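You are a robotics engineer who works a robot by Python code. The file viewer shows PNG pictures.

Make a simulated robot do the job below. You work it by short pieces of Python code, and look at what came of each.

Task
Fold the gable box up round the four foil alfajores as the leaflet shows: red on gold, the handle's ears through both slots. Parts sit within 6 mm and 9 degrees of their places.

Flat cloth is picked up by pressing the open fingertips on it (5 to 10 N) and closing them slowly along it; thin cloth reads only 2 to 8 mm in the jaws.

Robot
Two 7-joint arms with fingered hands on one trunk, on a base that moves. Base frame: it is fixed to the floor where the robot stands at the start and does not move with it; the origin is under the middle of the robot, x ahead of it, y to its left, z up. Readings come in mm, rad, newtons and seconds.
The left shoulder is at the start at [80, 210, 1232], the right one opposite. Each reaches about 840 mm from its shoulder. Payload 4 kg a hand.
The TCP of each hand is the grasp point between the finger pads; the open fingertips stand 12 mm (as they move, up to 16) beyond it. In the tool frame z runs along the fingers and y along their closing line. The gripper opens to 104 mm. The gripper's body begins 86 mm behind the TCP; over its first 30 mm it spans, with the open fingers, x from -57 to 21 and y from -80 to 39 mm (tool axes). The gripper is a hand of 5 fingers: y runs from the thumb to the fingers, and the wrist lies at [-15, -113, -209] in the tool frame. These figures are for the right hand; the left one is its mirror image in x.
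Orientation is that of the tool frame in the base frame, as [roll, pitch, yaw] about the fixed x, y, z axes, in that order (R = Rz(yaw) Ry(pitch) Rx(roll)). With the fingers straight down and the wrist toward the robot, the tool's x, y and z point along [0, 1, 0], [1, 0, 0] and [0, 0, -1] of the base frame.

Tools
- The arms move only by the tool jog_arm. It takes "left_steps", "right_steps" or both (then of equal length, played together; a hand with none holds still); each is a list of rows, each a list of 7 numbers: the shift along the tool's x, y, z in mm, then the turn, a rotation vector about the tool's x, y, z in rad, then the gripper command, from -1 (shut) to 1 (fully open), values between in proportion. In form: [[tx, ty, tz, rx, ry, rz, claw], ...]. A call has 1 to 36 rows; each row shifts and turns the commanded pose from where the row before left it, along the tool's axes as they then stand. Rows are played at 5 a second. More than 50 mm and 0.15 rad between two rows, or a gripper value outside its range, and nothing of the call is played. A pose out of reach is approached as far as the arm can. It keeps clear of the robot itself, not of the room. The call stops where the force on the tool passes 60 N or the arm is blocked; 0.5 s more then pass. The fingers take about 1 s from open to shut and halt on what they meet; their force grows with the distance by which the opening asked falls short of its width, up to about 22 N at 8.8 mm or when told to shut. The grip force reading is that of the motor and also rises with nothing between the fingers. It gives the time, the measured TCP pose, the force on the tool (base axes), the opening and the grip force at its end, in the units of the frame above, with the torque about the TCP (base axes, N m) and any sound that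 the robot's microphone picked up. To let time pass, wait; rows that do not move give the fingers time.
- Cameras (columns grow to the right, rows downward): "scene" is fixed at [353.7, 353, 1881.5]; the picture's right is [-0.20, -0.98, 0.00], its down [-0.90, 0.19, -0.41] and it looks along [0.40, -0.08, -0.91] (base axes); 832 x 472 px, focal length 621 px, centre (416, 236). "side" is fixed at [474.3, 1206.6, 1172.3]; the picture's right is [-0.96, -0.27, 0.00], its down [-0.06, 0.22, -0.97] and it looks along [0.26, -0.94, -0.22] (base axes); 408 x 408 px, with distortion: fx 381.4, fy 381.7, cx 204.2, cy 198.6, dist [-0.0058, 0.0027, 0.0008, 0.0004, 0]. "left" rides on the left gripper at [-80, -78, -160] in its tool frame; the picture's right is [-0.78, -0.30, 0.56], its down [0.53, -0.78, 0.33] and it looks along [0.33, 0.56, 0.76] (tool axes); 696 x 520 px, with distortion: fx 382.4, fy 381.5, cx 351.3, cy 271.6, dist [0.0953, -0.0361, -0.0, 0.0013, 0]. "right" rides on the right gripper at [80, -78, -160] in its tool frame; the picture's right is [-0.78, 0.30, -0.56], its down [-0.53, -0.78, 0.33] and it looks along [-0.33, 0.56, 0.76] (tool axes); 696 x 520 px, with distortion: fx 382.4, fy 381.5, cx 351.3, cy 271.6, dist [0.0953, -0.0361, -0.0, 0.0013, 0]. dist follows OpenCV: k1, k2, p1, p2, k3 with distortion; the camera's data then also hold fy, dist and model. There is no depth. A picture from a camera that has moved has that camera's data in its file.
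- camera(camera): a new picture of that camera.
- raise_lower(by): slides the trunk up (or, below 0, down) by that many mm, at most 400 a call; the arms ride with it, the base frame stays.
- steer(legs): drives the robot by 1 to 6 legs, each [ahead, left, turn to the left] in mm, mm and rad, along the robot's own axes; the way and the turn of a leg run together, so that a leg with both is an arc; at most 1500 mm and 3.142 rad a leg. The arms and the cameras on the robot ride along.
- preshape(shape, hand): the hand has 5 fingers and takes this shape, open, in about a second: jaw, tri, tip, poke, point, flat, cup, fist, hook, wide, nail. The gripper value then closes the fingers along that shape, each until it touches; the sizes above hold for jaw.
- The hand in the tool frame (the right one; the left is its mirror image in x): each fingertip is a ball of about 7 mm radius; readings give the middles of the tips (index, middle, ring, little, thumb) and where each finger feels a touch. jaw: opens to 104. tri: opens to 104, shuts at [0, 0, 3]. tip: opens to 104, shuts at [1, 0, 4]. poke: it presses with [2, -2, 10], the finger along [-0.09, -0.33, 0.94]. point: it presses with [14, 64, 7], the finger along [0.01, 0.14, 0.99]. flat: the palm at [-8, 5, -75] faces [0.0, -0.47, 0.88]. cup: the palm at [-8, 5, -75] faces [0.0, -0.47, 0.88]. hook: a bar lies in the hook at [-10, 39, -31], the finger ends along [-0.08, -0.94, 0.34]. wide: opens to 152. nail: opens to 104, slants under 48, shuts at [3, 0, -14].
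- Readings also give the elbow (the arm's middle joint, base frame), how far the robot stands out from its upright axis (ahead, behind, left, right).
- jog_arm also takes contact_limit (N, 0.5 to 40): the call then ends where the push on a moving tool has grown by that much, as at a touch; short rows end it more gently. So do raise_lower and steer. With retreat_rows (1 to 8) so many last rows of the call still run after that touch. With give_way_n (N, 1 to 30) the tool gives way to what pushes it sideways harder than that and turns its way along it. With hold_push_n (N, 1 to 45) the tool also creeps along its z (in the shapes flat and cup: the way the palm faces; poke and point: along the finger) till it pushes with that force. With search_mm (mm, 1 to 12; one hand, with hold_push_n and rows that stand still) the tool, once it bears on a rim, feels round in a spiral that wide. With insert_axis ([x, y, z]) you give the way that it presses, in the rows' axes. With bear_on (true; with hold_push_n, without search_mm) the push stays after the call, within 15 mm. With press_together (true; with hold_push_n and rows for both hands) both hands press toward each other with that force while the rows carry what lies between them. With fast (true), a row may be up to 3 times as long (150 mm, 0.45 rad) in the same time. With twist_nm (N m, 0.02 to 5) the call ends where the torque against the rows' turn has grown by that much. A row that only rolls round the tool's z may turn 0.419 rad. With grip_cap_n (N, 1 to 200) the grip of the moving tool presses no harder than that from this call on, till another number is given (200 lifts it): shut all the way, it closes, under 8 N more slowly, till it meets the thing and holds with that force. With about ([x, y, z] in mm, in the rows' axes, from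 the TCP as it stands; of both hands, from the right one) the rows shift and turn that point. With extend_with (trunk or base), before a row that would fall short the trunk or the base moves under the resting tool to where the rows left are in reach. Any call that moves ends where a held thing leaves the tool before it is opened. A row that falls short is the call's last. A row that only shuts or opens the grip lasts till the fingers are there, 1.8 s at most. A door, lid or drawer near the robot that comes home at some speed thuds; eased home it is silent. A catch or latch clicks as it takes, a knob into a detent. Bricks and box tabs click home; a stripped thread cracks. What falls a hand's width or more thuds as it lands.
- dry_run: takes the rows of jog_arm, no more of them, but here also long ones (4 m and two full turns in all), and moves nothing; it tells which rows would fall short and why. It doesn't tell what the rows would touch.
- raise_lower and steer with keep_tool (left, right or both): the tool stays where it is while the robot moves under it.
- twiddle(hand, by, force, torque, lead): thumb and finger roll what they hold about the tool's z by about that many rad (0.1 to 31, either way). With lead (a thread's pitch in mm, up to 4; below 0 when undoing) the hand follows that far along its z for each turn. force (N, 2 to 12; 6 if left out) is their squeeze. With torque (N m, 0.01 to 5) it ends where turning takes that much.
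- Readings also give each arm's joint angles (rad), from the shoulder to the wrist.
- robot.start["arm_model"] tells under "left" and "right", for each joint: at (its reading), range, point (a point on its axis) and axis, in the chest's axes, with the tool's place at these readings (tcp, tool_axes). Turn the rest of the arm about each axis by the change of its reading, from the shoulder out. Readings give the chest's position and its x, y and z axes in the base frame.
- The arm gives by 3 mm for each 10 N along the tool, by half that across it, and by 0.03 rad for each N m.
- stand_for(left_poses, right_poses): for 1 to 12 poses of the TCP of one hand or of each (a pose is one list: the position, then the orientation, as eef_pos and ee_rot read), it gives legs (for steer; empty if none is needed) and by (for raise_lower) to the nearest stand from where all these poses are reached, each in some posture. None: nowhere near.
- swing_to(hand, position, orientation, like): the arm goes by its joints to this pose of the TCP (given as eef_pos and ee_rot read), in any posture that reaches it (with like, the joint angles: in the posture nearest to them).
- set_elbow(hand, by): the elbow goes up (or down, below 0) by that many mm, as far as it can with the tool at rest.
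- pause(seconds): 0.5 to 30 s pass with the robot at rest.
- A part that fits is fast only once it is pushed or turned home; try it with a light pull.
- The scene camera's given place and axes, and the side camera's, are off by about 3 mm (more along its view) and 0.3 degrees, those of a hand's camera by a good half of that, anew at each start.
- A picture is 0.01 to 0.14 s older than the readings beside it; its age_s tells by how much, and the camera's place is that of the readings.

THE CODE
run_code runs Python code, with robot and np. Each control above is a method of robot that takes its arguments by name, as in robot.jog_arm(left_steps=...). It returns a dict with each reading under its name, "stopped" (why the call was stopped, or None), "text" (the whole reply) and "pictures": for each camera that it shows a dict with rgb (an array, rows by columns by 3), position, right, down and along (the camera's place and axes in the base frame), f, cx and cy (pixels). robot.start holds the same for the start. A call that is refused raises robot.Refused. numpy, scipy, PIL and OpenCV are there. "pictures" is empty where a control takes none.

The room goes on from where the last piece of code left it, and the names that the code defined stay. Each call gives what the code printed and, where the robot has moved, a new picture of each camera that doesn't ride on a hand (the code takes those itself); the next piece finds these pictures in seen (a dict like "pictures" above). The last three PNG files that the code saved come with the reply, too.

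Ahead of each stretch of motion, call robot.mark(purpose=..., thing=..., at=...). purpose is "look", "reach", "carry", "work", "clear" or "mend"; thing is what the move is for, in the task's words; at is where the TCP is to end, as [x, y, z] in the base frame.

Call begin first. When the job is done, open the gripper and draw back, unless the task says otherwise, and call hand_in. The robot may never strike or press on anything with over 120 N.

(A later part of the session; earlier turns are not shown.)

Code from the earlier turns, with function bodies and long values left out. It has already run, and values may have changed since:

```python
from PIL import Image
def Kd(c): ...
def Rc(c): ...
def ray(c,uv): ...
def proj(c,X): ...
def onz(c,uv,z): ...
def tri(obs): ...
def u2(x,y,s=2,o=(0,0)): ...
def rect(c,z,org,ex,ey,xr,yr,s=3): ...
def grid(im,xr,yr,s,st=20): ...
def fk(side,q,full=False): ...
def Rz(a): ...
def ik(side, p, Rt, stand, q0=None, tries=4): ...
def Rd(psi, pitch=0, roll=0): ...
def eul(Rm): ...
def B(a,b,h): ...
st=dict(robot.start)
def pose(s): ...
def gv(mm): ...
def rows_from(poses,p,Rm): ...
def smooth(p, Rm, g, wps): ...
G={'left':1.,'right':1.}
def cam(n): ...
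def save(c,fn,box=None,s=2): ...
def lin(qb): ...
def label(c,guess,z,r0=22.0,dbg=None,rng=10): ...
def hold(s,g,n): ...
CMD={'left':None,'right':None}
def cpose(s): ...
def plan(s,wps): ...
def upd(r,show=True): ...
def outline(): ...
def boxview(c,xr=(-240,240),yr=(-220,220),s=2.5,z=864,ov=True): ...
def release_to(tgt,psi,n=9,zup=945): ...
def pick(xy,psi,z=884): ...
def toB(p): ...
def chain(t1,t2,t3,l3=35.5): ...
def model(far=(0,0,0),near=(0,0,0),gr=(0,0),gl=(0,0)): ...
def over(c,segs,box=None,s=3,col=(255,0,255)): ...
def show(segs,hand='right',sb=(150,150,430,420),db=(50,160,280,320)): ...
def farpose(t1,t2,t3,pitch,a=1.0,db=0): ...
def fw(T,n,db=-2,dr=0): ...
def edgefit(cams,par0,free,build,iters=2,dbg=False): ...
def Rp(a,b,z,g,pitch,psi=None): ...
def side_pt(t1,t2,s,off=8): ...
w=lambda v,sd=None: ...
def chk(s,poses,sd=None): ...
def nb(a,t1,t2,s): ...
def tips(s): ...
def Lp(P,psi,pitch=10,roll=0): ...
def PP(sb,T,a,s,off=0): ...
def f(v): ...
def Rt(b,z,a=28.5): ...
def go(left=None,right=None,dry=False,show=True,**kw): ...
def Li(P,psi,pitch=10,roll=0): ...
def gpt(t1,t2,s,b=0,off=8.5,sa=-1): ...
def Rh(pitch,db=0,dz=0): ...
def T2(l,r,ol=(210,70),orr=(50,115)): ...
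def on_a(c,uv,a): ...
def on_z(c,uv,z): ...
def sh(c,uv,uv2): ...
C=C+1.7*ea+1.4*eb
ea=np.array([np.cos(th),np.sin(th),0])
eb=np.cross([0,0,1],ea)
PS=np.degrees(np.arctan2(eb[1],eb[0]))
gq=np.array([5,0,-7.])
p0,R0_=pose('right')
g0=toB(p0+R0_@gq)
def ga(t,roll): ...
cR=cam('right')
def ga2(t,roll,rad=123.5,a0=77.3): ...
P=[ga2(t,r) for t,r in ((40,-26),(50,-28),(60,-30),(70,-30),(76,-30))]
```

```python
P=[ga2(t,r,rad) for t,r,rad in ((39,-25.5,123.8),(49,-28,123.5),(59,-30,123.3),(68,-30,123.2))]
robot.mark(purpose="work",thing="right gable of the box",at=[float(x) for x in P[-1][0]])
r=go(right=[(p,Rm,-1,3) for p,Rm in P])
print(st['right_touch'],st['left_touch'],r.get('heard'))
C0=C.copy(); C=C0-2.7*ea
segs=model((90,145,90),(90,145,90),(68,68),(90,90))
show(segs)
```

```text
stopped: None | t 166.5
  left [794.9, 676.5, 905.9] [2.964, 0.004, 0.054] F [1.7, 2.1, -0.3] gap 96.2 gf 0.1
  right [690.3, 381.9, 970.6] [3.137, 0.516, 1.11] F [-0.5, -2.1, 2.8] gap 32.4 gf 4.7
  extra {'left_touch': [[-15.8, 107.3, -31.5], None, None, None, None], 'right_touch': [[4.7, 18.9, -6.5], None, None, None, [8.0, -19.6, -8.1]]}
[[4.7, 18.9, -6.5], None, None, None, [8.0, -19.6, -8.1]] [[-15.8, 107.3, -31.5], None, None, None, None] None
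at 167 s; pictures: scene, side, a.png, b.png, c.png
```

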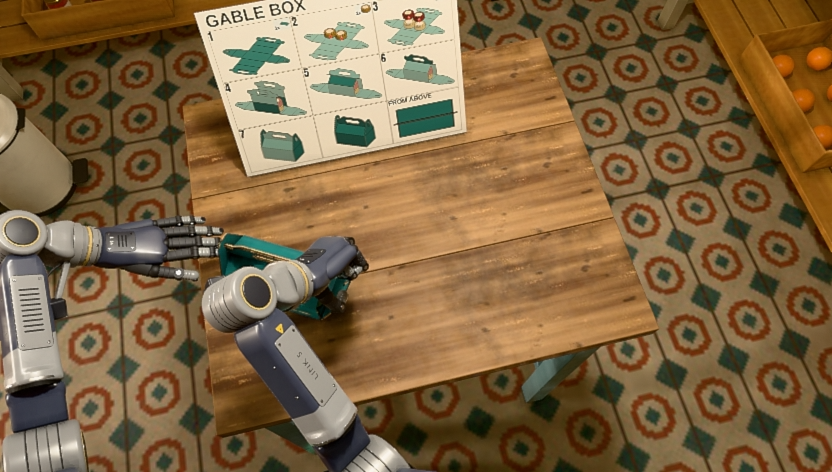

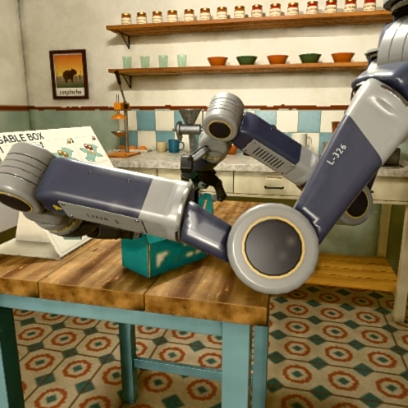

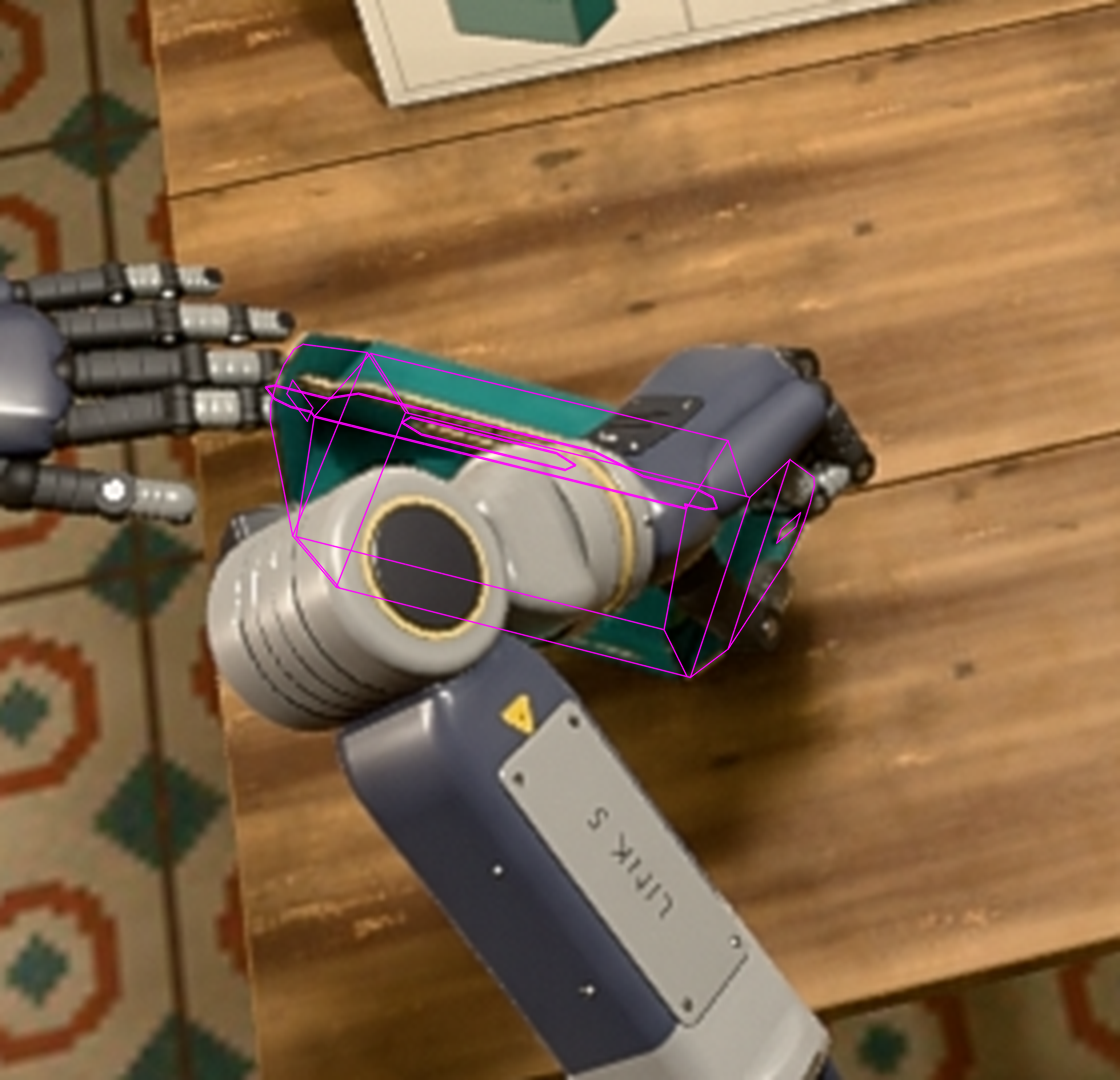

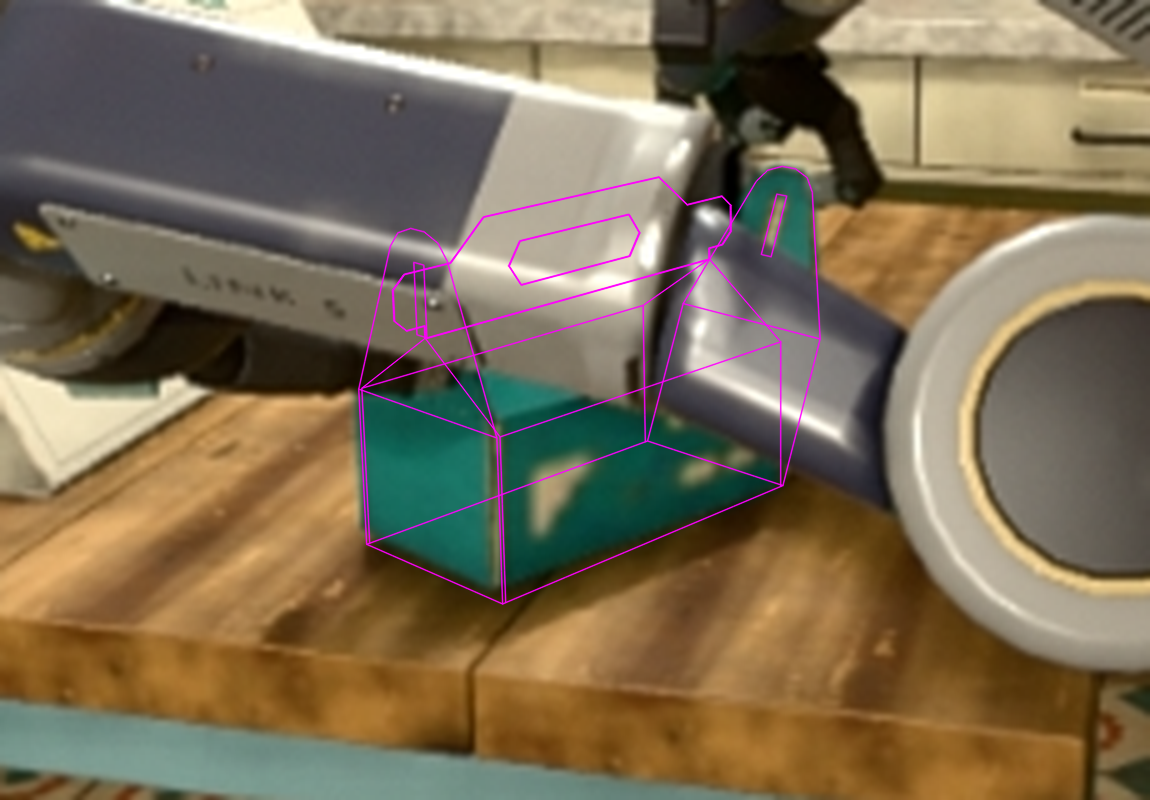

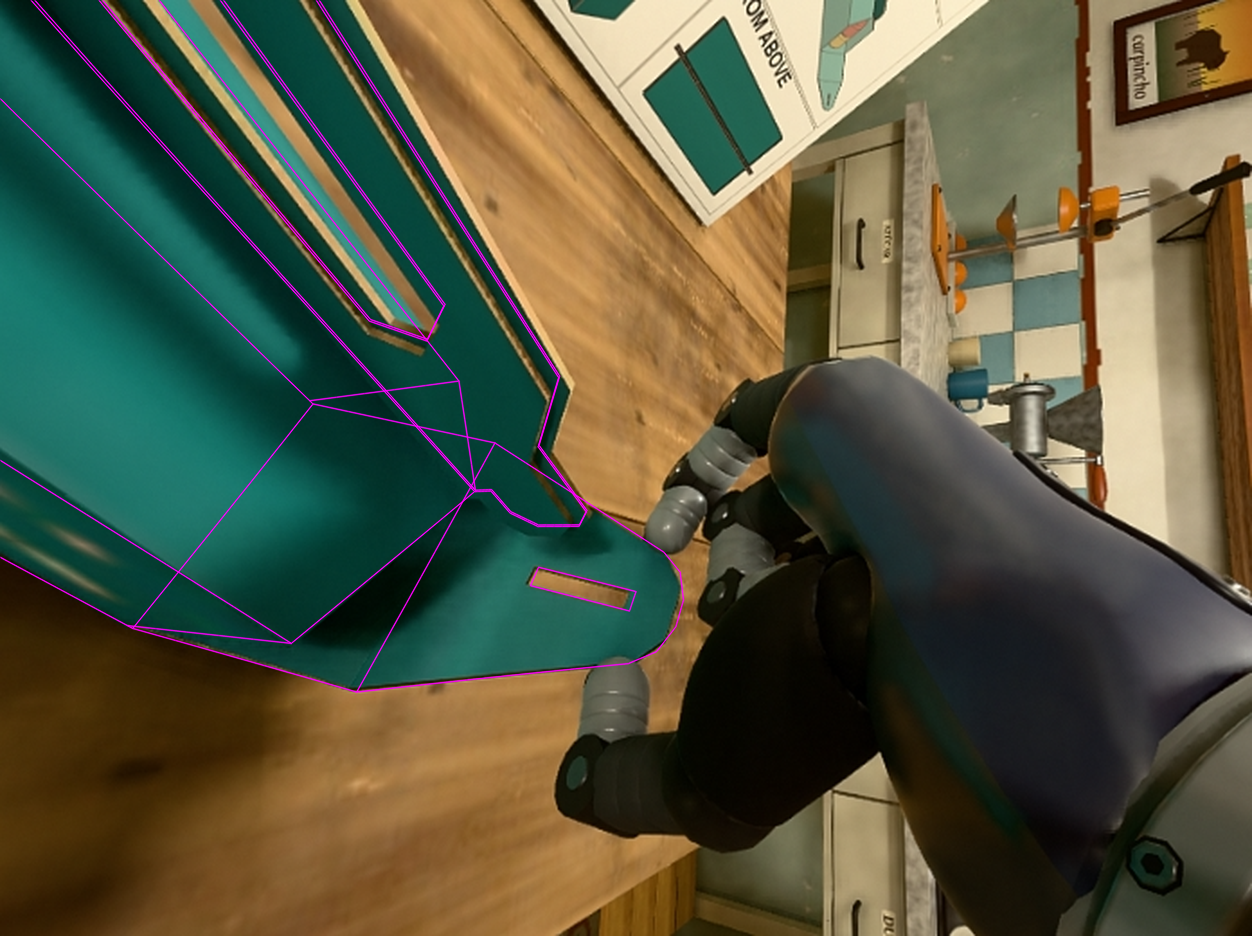

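```python
cl=cam('left'); cr=cam('right'); cs=cam('scene'); cd=cam('side')
Image.fromarray(over(cl,segs,None,1.8)).save('a.png')
save(cd,'b.png',(110,215,230,295),10)
save(cr,'c.png',(230,150,420,390),5)
print(tips('left'),tips('right'))
print(st['left_torque'],st['right_torque'])
```

```text
[[ -89.51   -3.3    96.01]
 [ -93.55   19.49   82.86]
 [-112.77   34.86   86.7 ]
 [-143.04   43.26   95.31]
 [-115.91  -49.85  101.1 ]] [[126.08  20.65 121.75]
 [114.02  -4.91 164.15]
 [125.    -7.97 177.61]
 [133.07  -8.63 188.51]
 [125.38 -26.95 121.89]]
[-0.13, 0.08, 0.06] [0.04, 0.0, -0.07]
at 167 s; pictures: a.png, b.png, c.png
```

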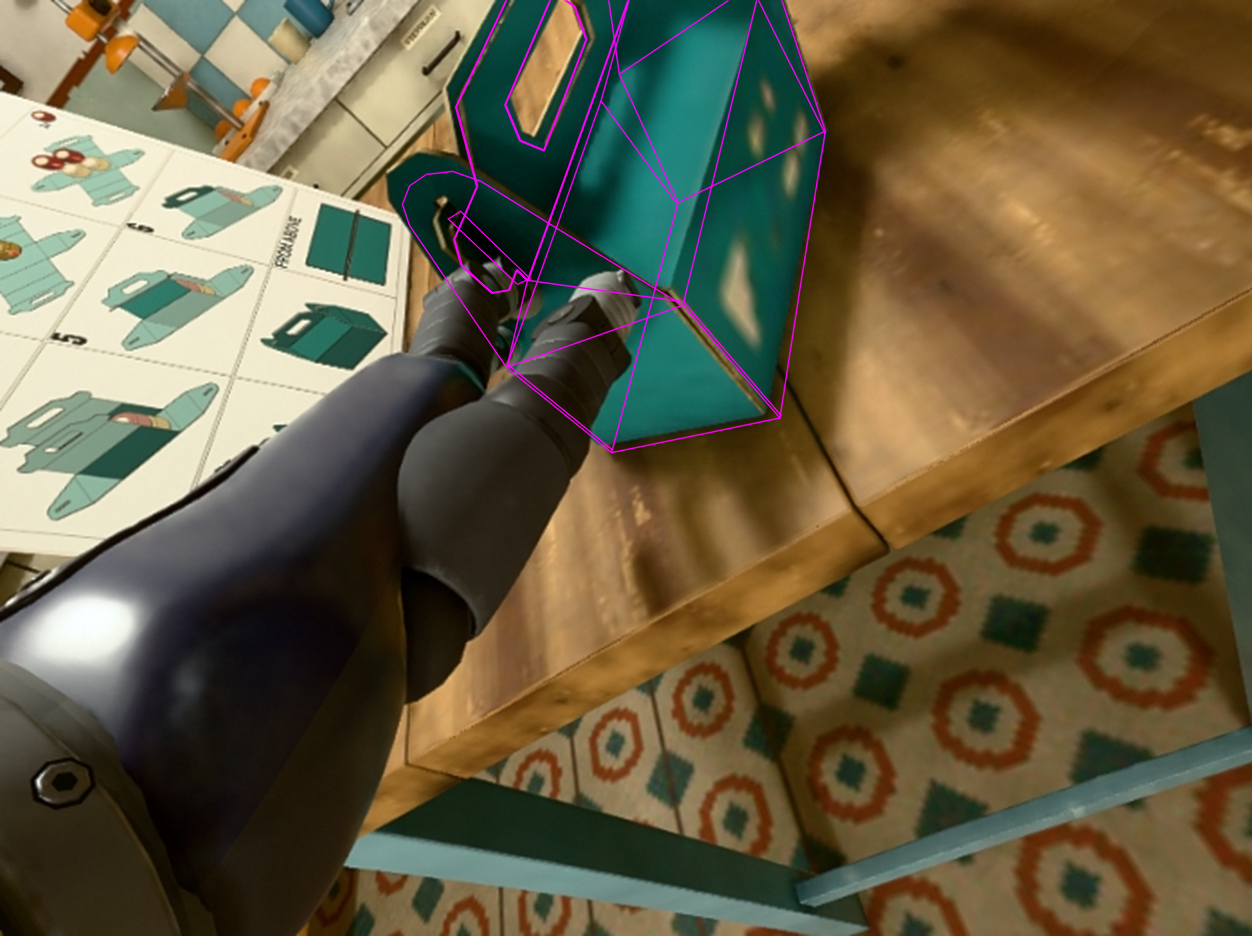

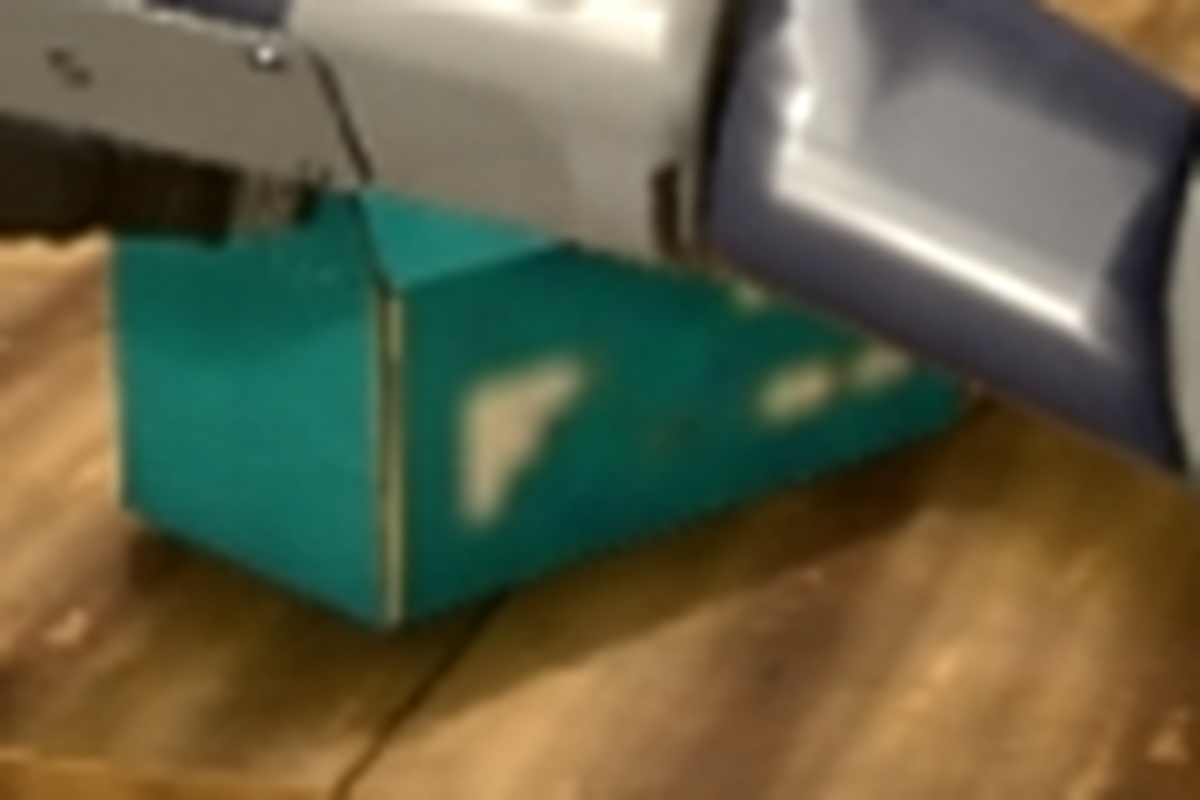

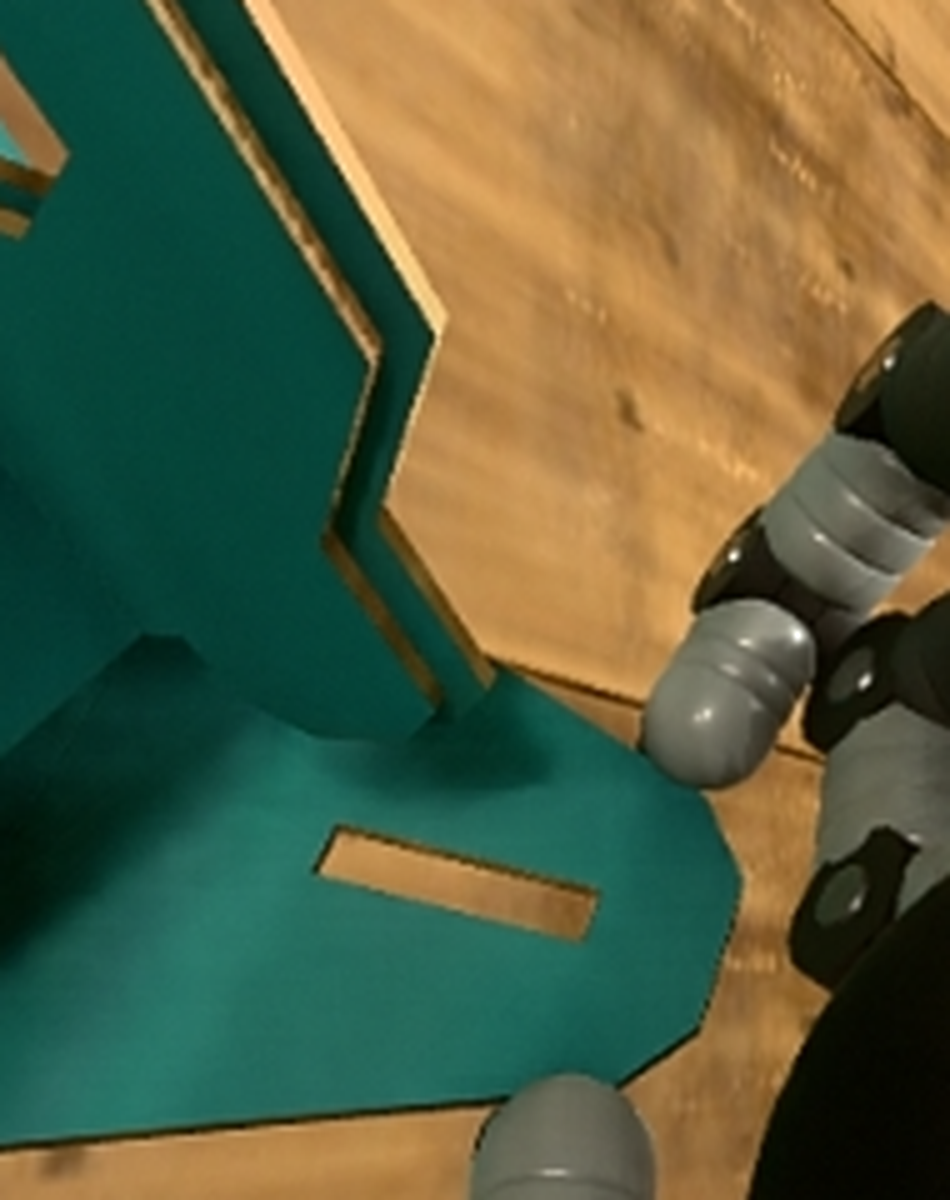

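```python
def ga2(t,roll,rad=124.6,a0=80,b=None):
    Rm=Rd(PS,0,roll); t=np.radians(t)
    return B(a0+rad*np.cos(t),g0[1] if b is None else b,1.3+rad*np.sin(t))-Rm@gq,Rm
print('cmd',toB(cpose('right')[0]),'meas',toB(pose('right')[0]))
P=[ga2(73,-29,124.6),ga2(80,-27,124.9)]
robot.mark(purpose="work",thing="right gable of the box",at=[float(x) for x in P[-1][0]])
r=go(right=[(p,Rm,-1,3) for p,Rm in P])
print(st['right_touch'],st['left_touch'],r.get('heard'))
print(tips('left')[:2])
segs=model((90,145,90),(90,145,90),(80,80),(90,90))
cl=cam('left'); cr=cam('right')
Image.fromarray(over(cl,segs,(150,0,500,280),3)).save('a.png')
Image.fromarray(over(cr,segs,(30,130,420,420),3.5)).save('b.png')
save(cr,'c.png',(250,200,420,390),6)
```

```text
cmd [133.98  -0.97 111.97] meas [134.45  -2.12 110.1 ]
stopped: None | t 168.8
  left [794.4, 674.7, 906.0] [2.964, 0.002, 0.052] F [-0.3, 0.3, 0.2] gap 96.2 gf 0.0
  right [701.8, 405.0, 980.7] [3.138, 0.467, 1.115] F [-0.3, 0.6, 2.3] gap 32.2 gf 5.4
  extra {'right_touch': [[5.0, 18.1, -7.2], None, None, None, [7.7, -20.8, -8.2]]}
[[5.0, 18.1, -7.2], None, None, None, [7.7, -20.8, -8.2]] [[-15.8, 107.3, -31.5], None, None, None, None] None
[[-89.42  -4.16  87.38]
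 [-91.56  19.6   82.98]]
at 169 s; pictures: scene, side, a.png, b.png, c.png
```

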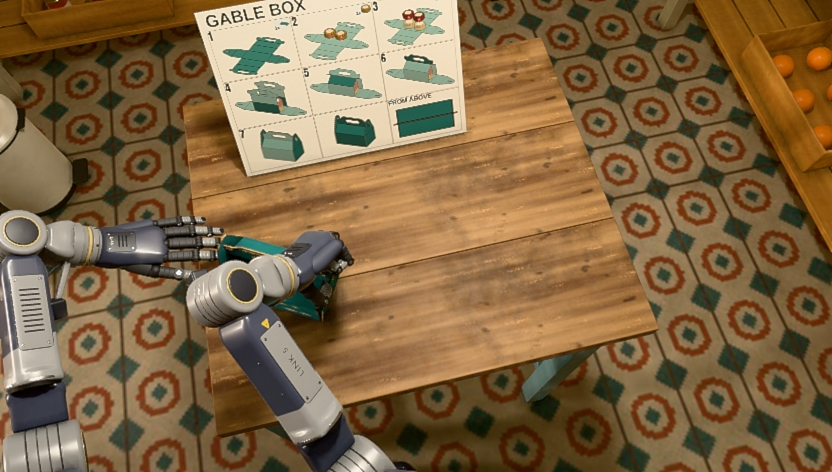

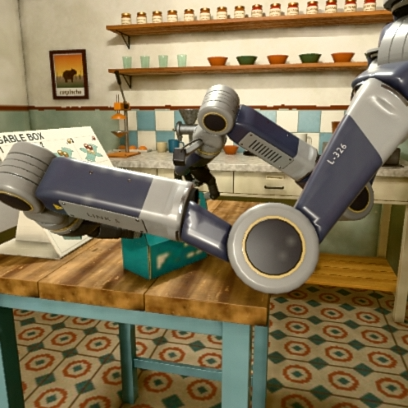

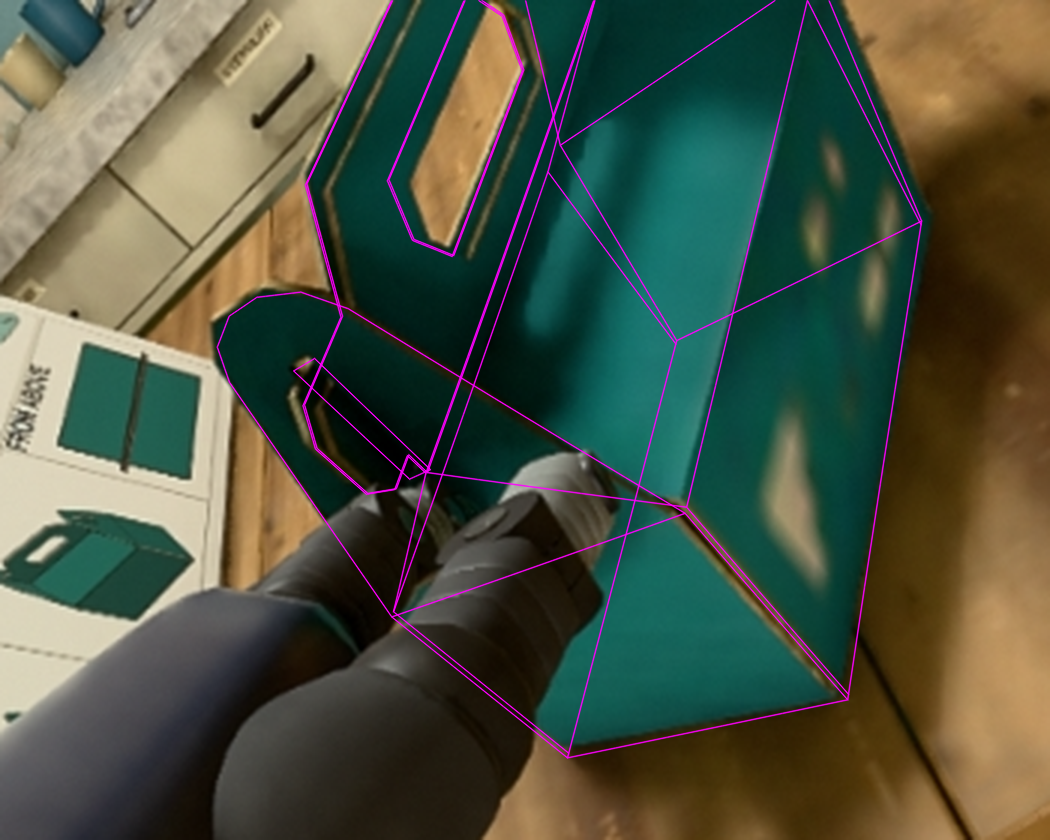

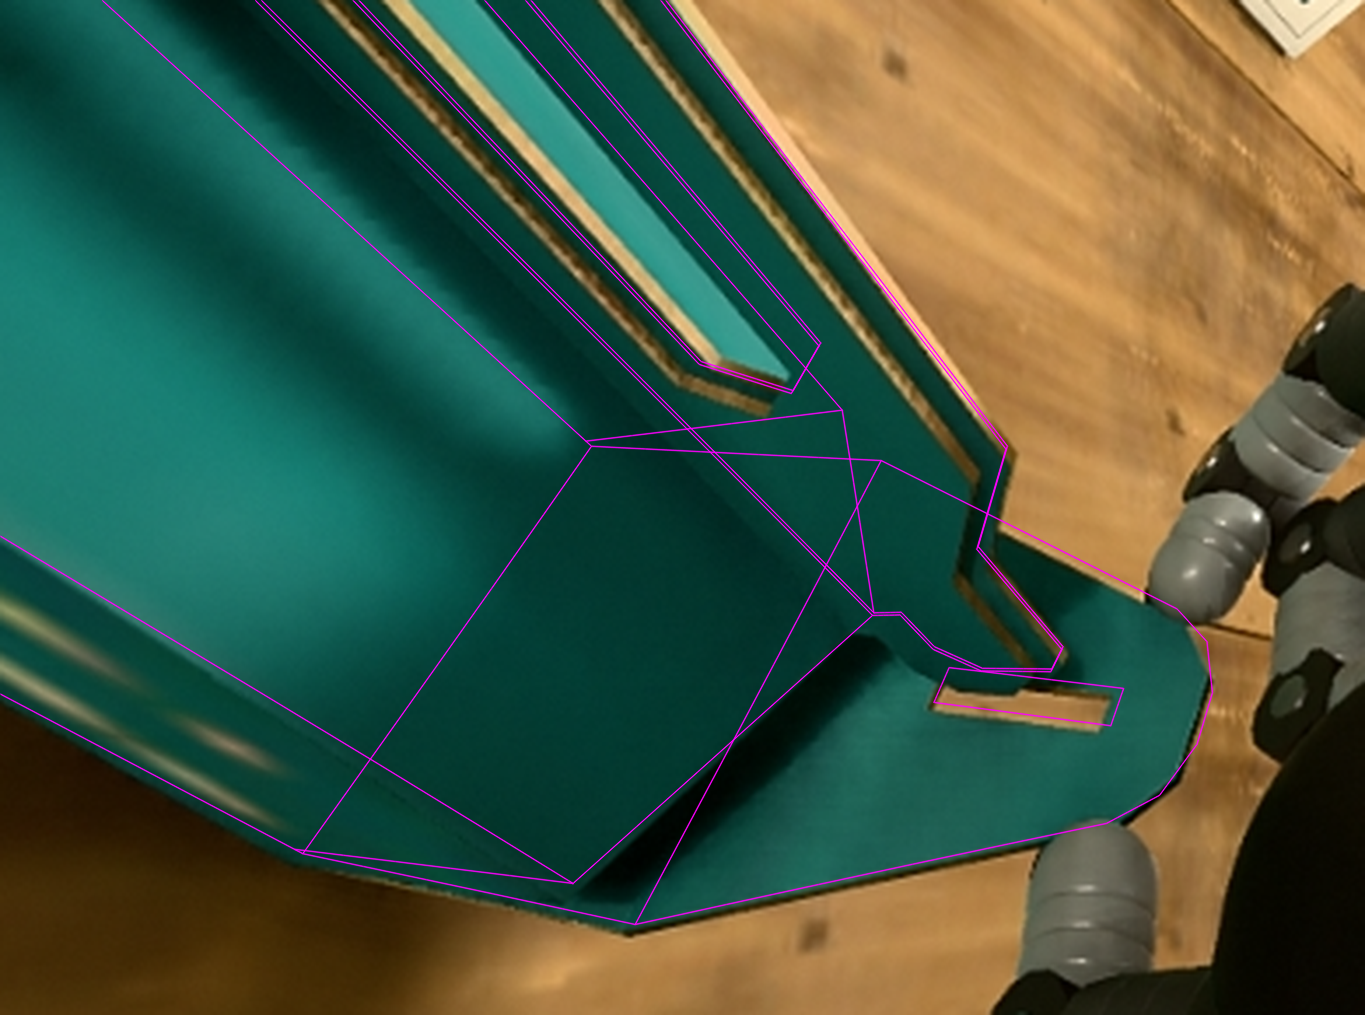

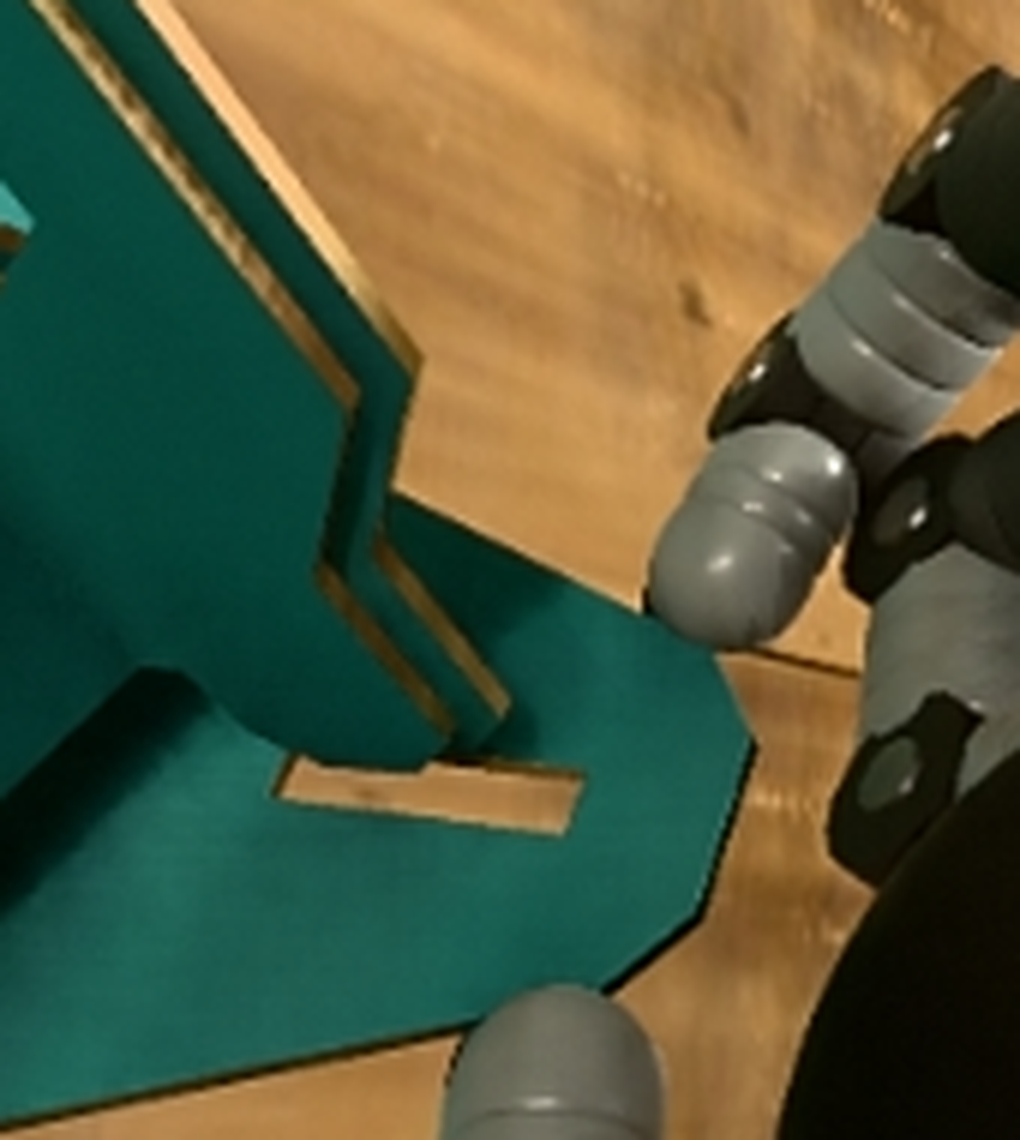

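```python
P=[ga2(83,-26,125.0),ga2(86,-25,125.0)]
robot.mark(purpose="work",thing="right gable's slot over the handle's ears",at=[float(x) for x in P[-1][0]])
r=go(right=[(p,Rm,-1,3) for p,Rm in P],grip_cap_n=8)
def rep(r):
    print('touch',r.get('right_touch'),r.get('left_touch'),'heard',r.get('heard'))
    for s in('left','right'):
        F=np.array(st[s+'_force']); print(s,'F box',np.round([F@ea,F@eb,F[2]],1))
    print('cmd',toB(cpose('right')[0]),'meas',toB(pose('right')[0]),'left tips',tips('left')[:2].round(1).tolist())
rep(r)
segs=model((90,145,90),(90,145,90),(86,86),(90,90))
cl=cam('left'); cr=cam('right')
Image.fromarray(over(cl,segs,(150,0,500,280),3)).save('a.png')
Image.fromarray(over(cr,segs,(30,130,420,420),3.5)).save('b.png')
save(cr,'c.png',(250,200,420,390),6)
```

```text
stopped: None | t 170.2
  left [794.5, 674.5, 906.0] [2.964, 0.002, 0.052] F [0.4, 0.2, -0.5] gap 96.2 gf 0.1
  right [708.3, 415.2, 980.2] [3.14, 0.434, 1.107] F [0.1, -1.3, 2.1] gap 30.6 gf 7.8
  extra {'right_touch': [[4.9, 18.2, -6.7], None, None, None, [5.4, -19.5, -7.4]]}
touch [[4.9, 18.2, -6.7], None, None, None, [5.4, -19.5, -7.4]] None heard None
left F box [-0.4  0.3 -0.5]
right F box [1.1 0.7 2.1]
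cmd [ 96.21  -0.97 121.76] meas [ 96.63  -0.67 119.7 ] left tips [[-89.3, -4.0, 87.4], [-91.4, 19.8, 83.0]]
at 170 s; pictures: scene, side, a.png, b.png, c.png
```

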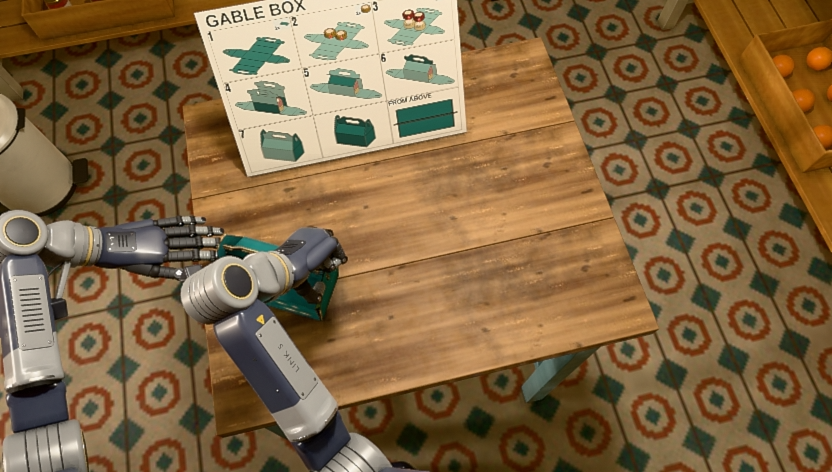

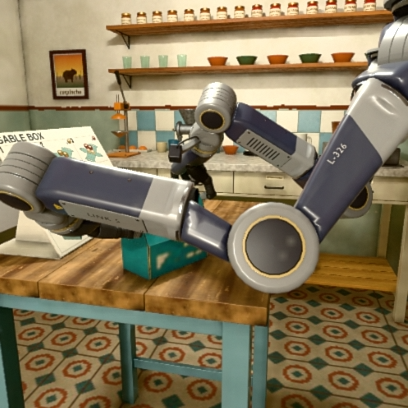

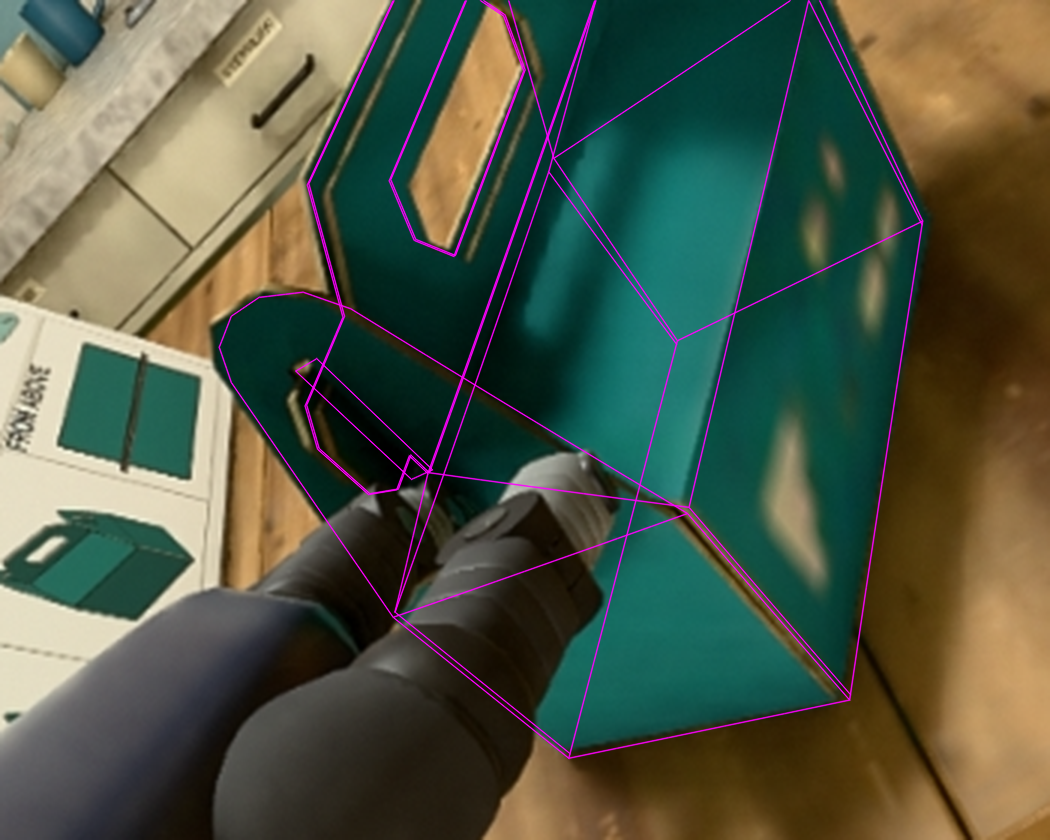

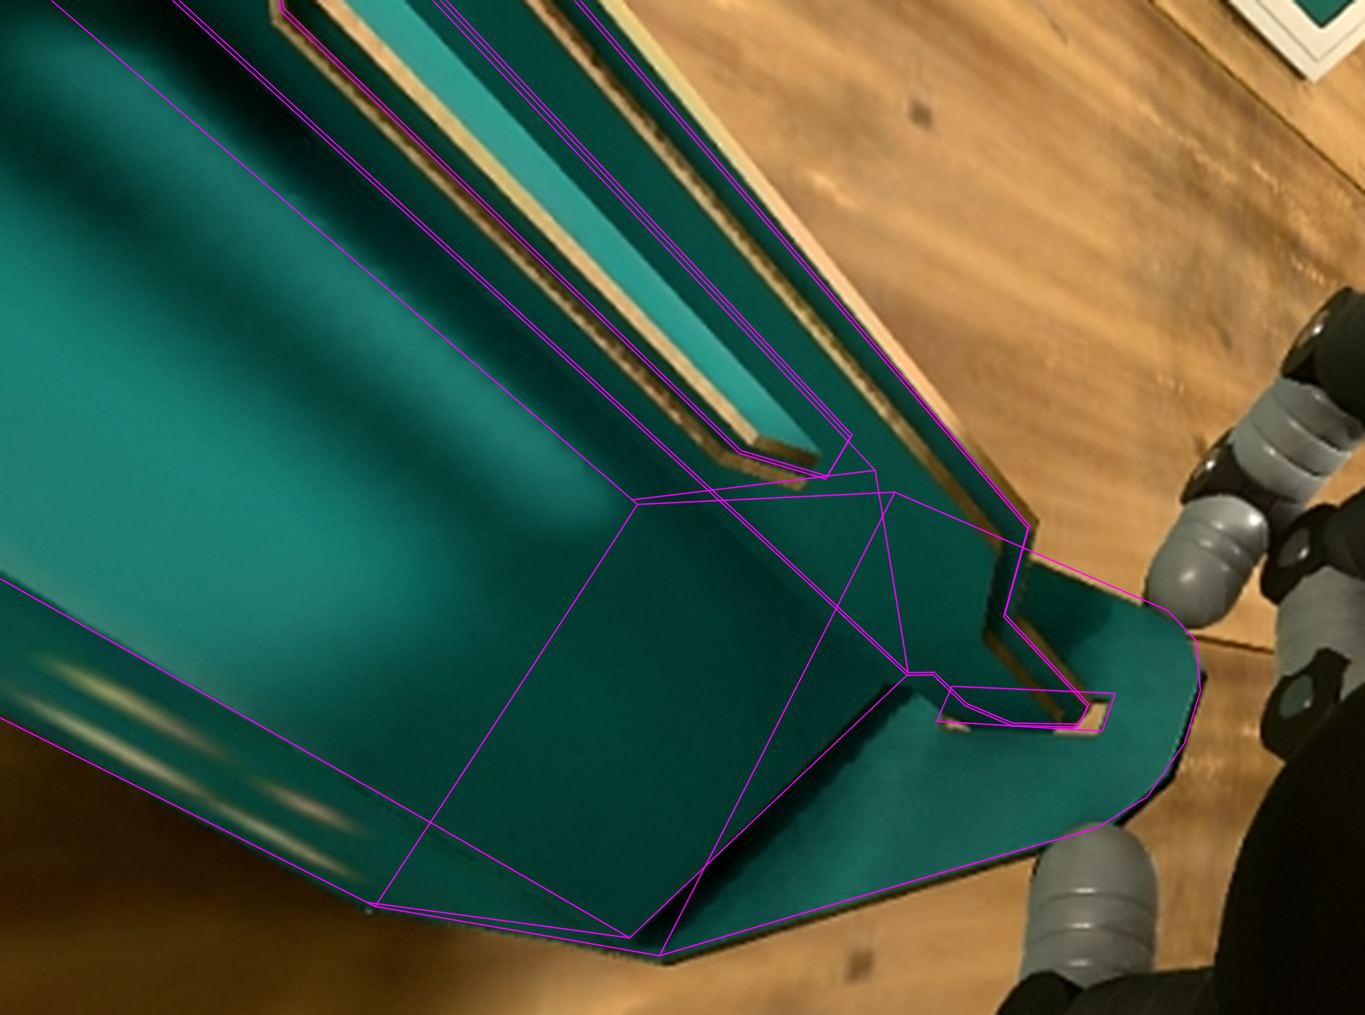

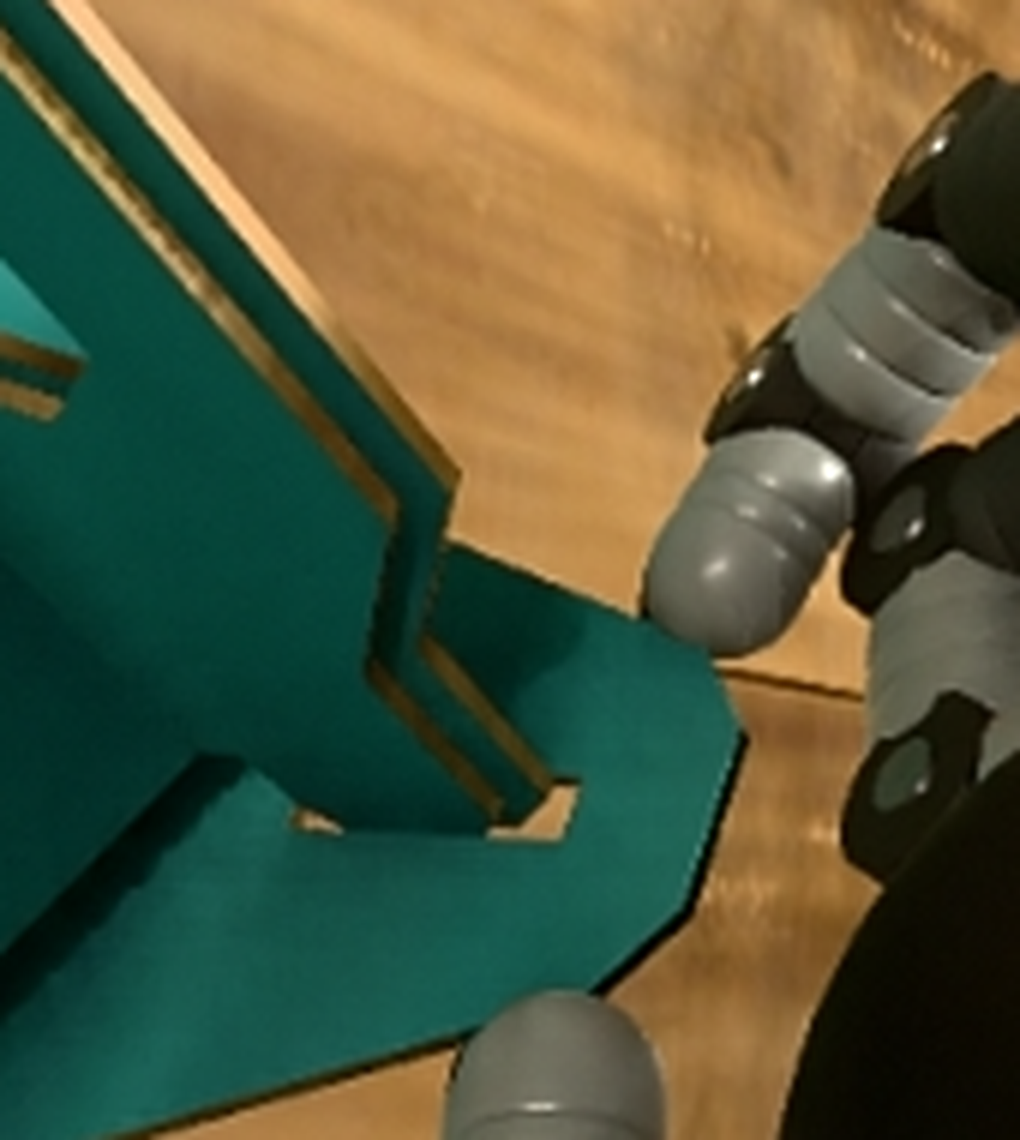

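```python
P=[ga2(91,-25,125.0)]
robot.mark(purpose="work",thing="right gable pressed home over the ears",at=[float(x) for x in P[-1][0]])
r=go(right=[(p,Rm,-1,6) for p,Rm in P])
rep(r)
segs=model((90,145,90),(90,145,90),(90,90),(90,90))
cl=cam('left'); cr=cam('right')
Image.fromarray(over(cl,segs,(150,0,500,280),3)).save('a.png')
Image.fromarray(over(cr,segs,(30,130,420,420),3.5)).save('b.png')
save(cr,'c.png',(250,200,420,390),6)
```

```text
stopped: None | t 171.8
  left [794.7, 674.7, 906.0] [2.964, 0.002, 0.054] F [0.4, 1.3, 0.1] gap 96.2 gf 0.0
  right [713.1, 424.8, 979.9] [3.137, 0.435, 1.11] F [0.2, -2.8, 2.1] gap 30.5 gf 7.9
  extra {'left_touch': [[-16.3, 103.4, -23.9], None, None, None, None], 'right_touch': [[4.9, 18.0, -7.1], None, None, None, [5.2, -20.1, -6.7]], 'heard': 'click, click'}
touch [[4.9, 18.0, -7.1], None, None, None, [5.2, -20.1, -6.7]] [[-16.3, 103.4, -23.9], None, None, None, None] heard click, click
left F box [-1.3 -0.2  0.1]
right F box [2.4 1.4 2.1]
cmd [ 85.31  -0.97 122.05] meas [ 85.89  -0.6  119.4 ] left tips [[-89.7, -4.7, 86.2], [-91.8, 20.0, 83.0]]
at 172 s; pictures: scene, side, a.png, b.png, c.png
```

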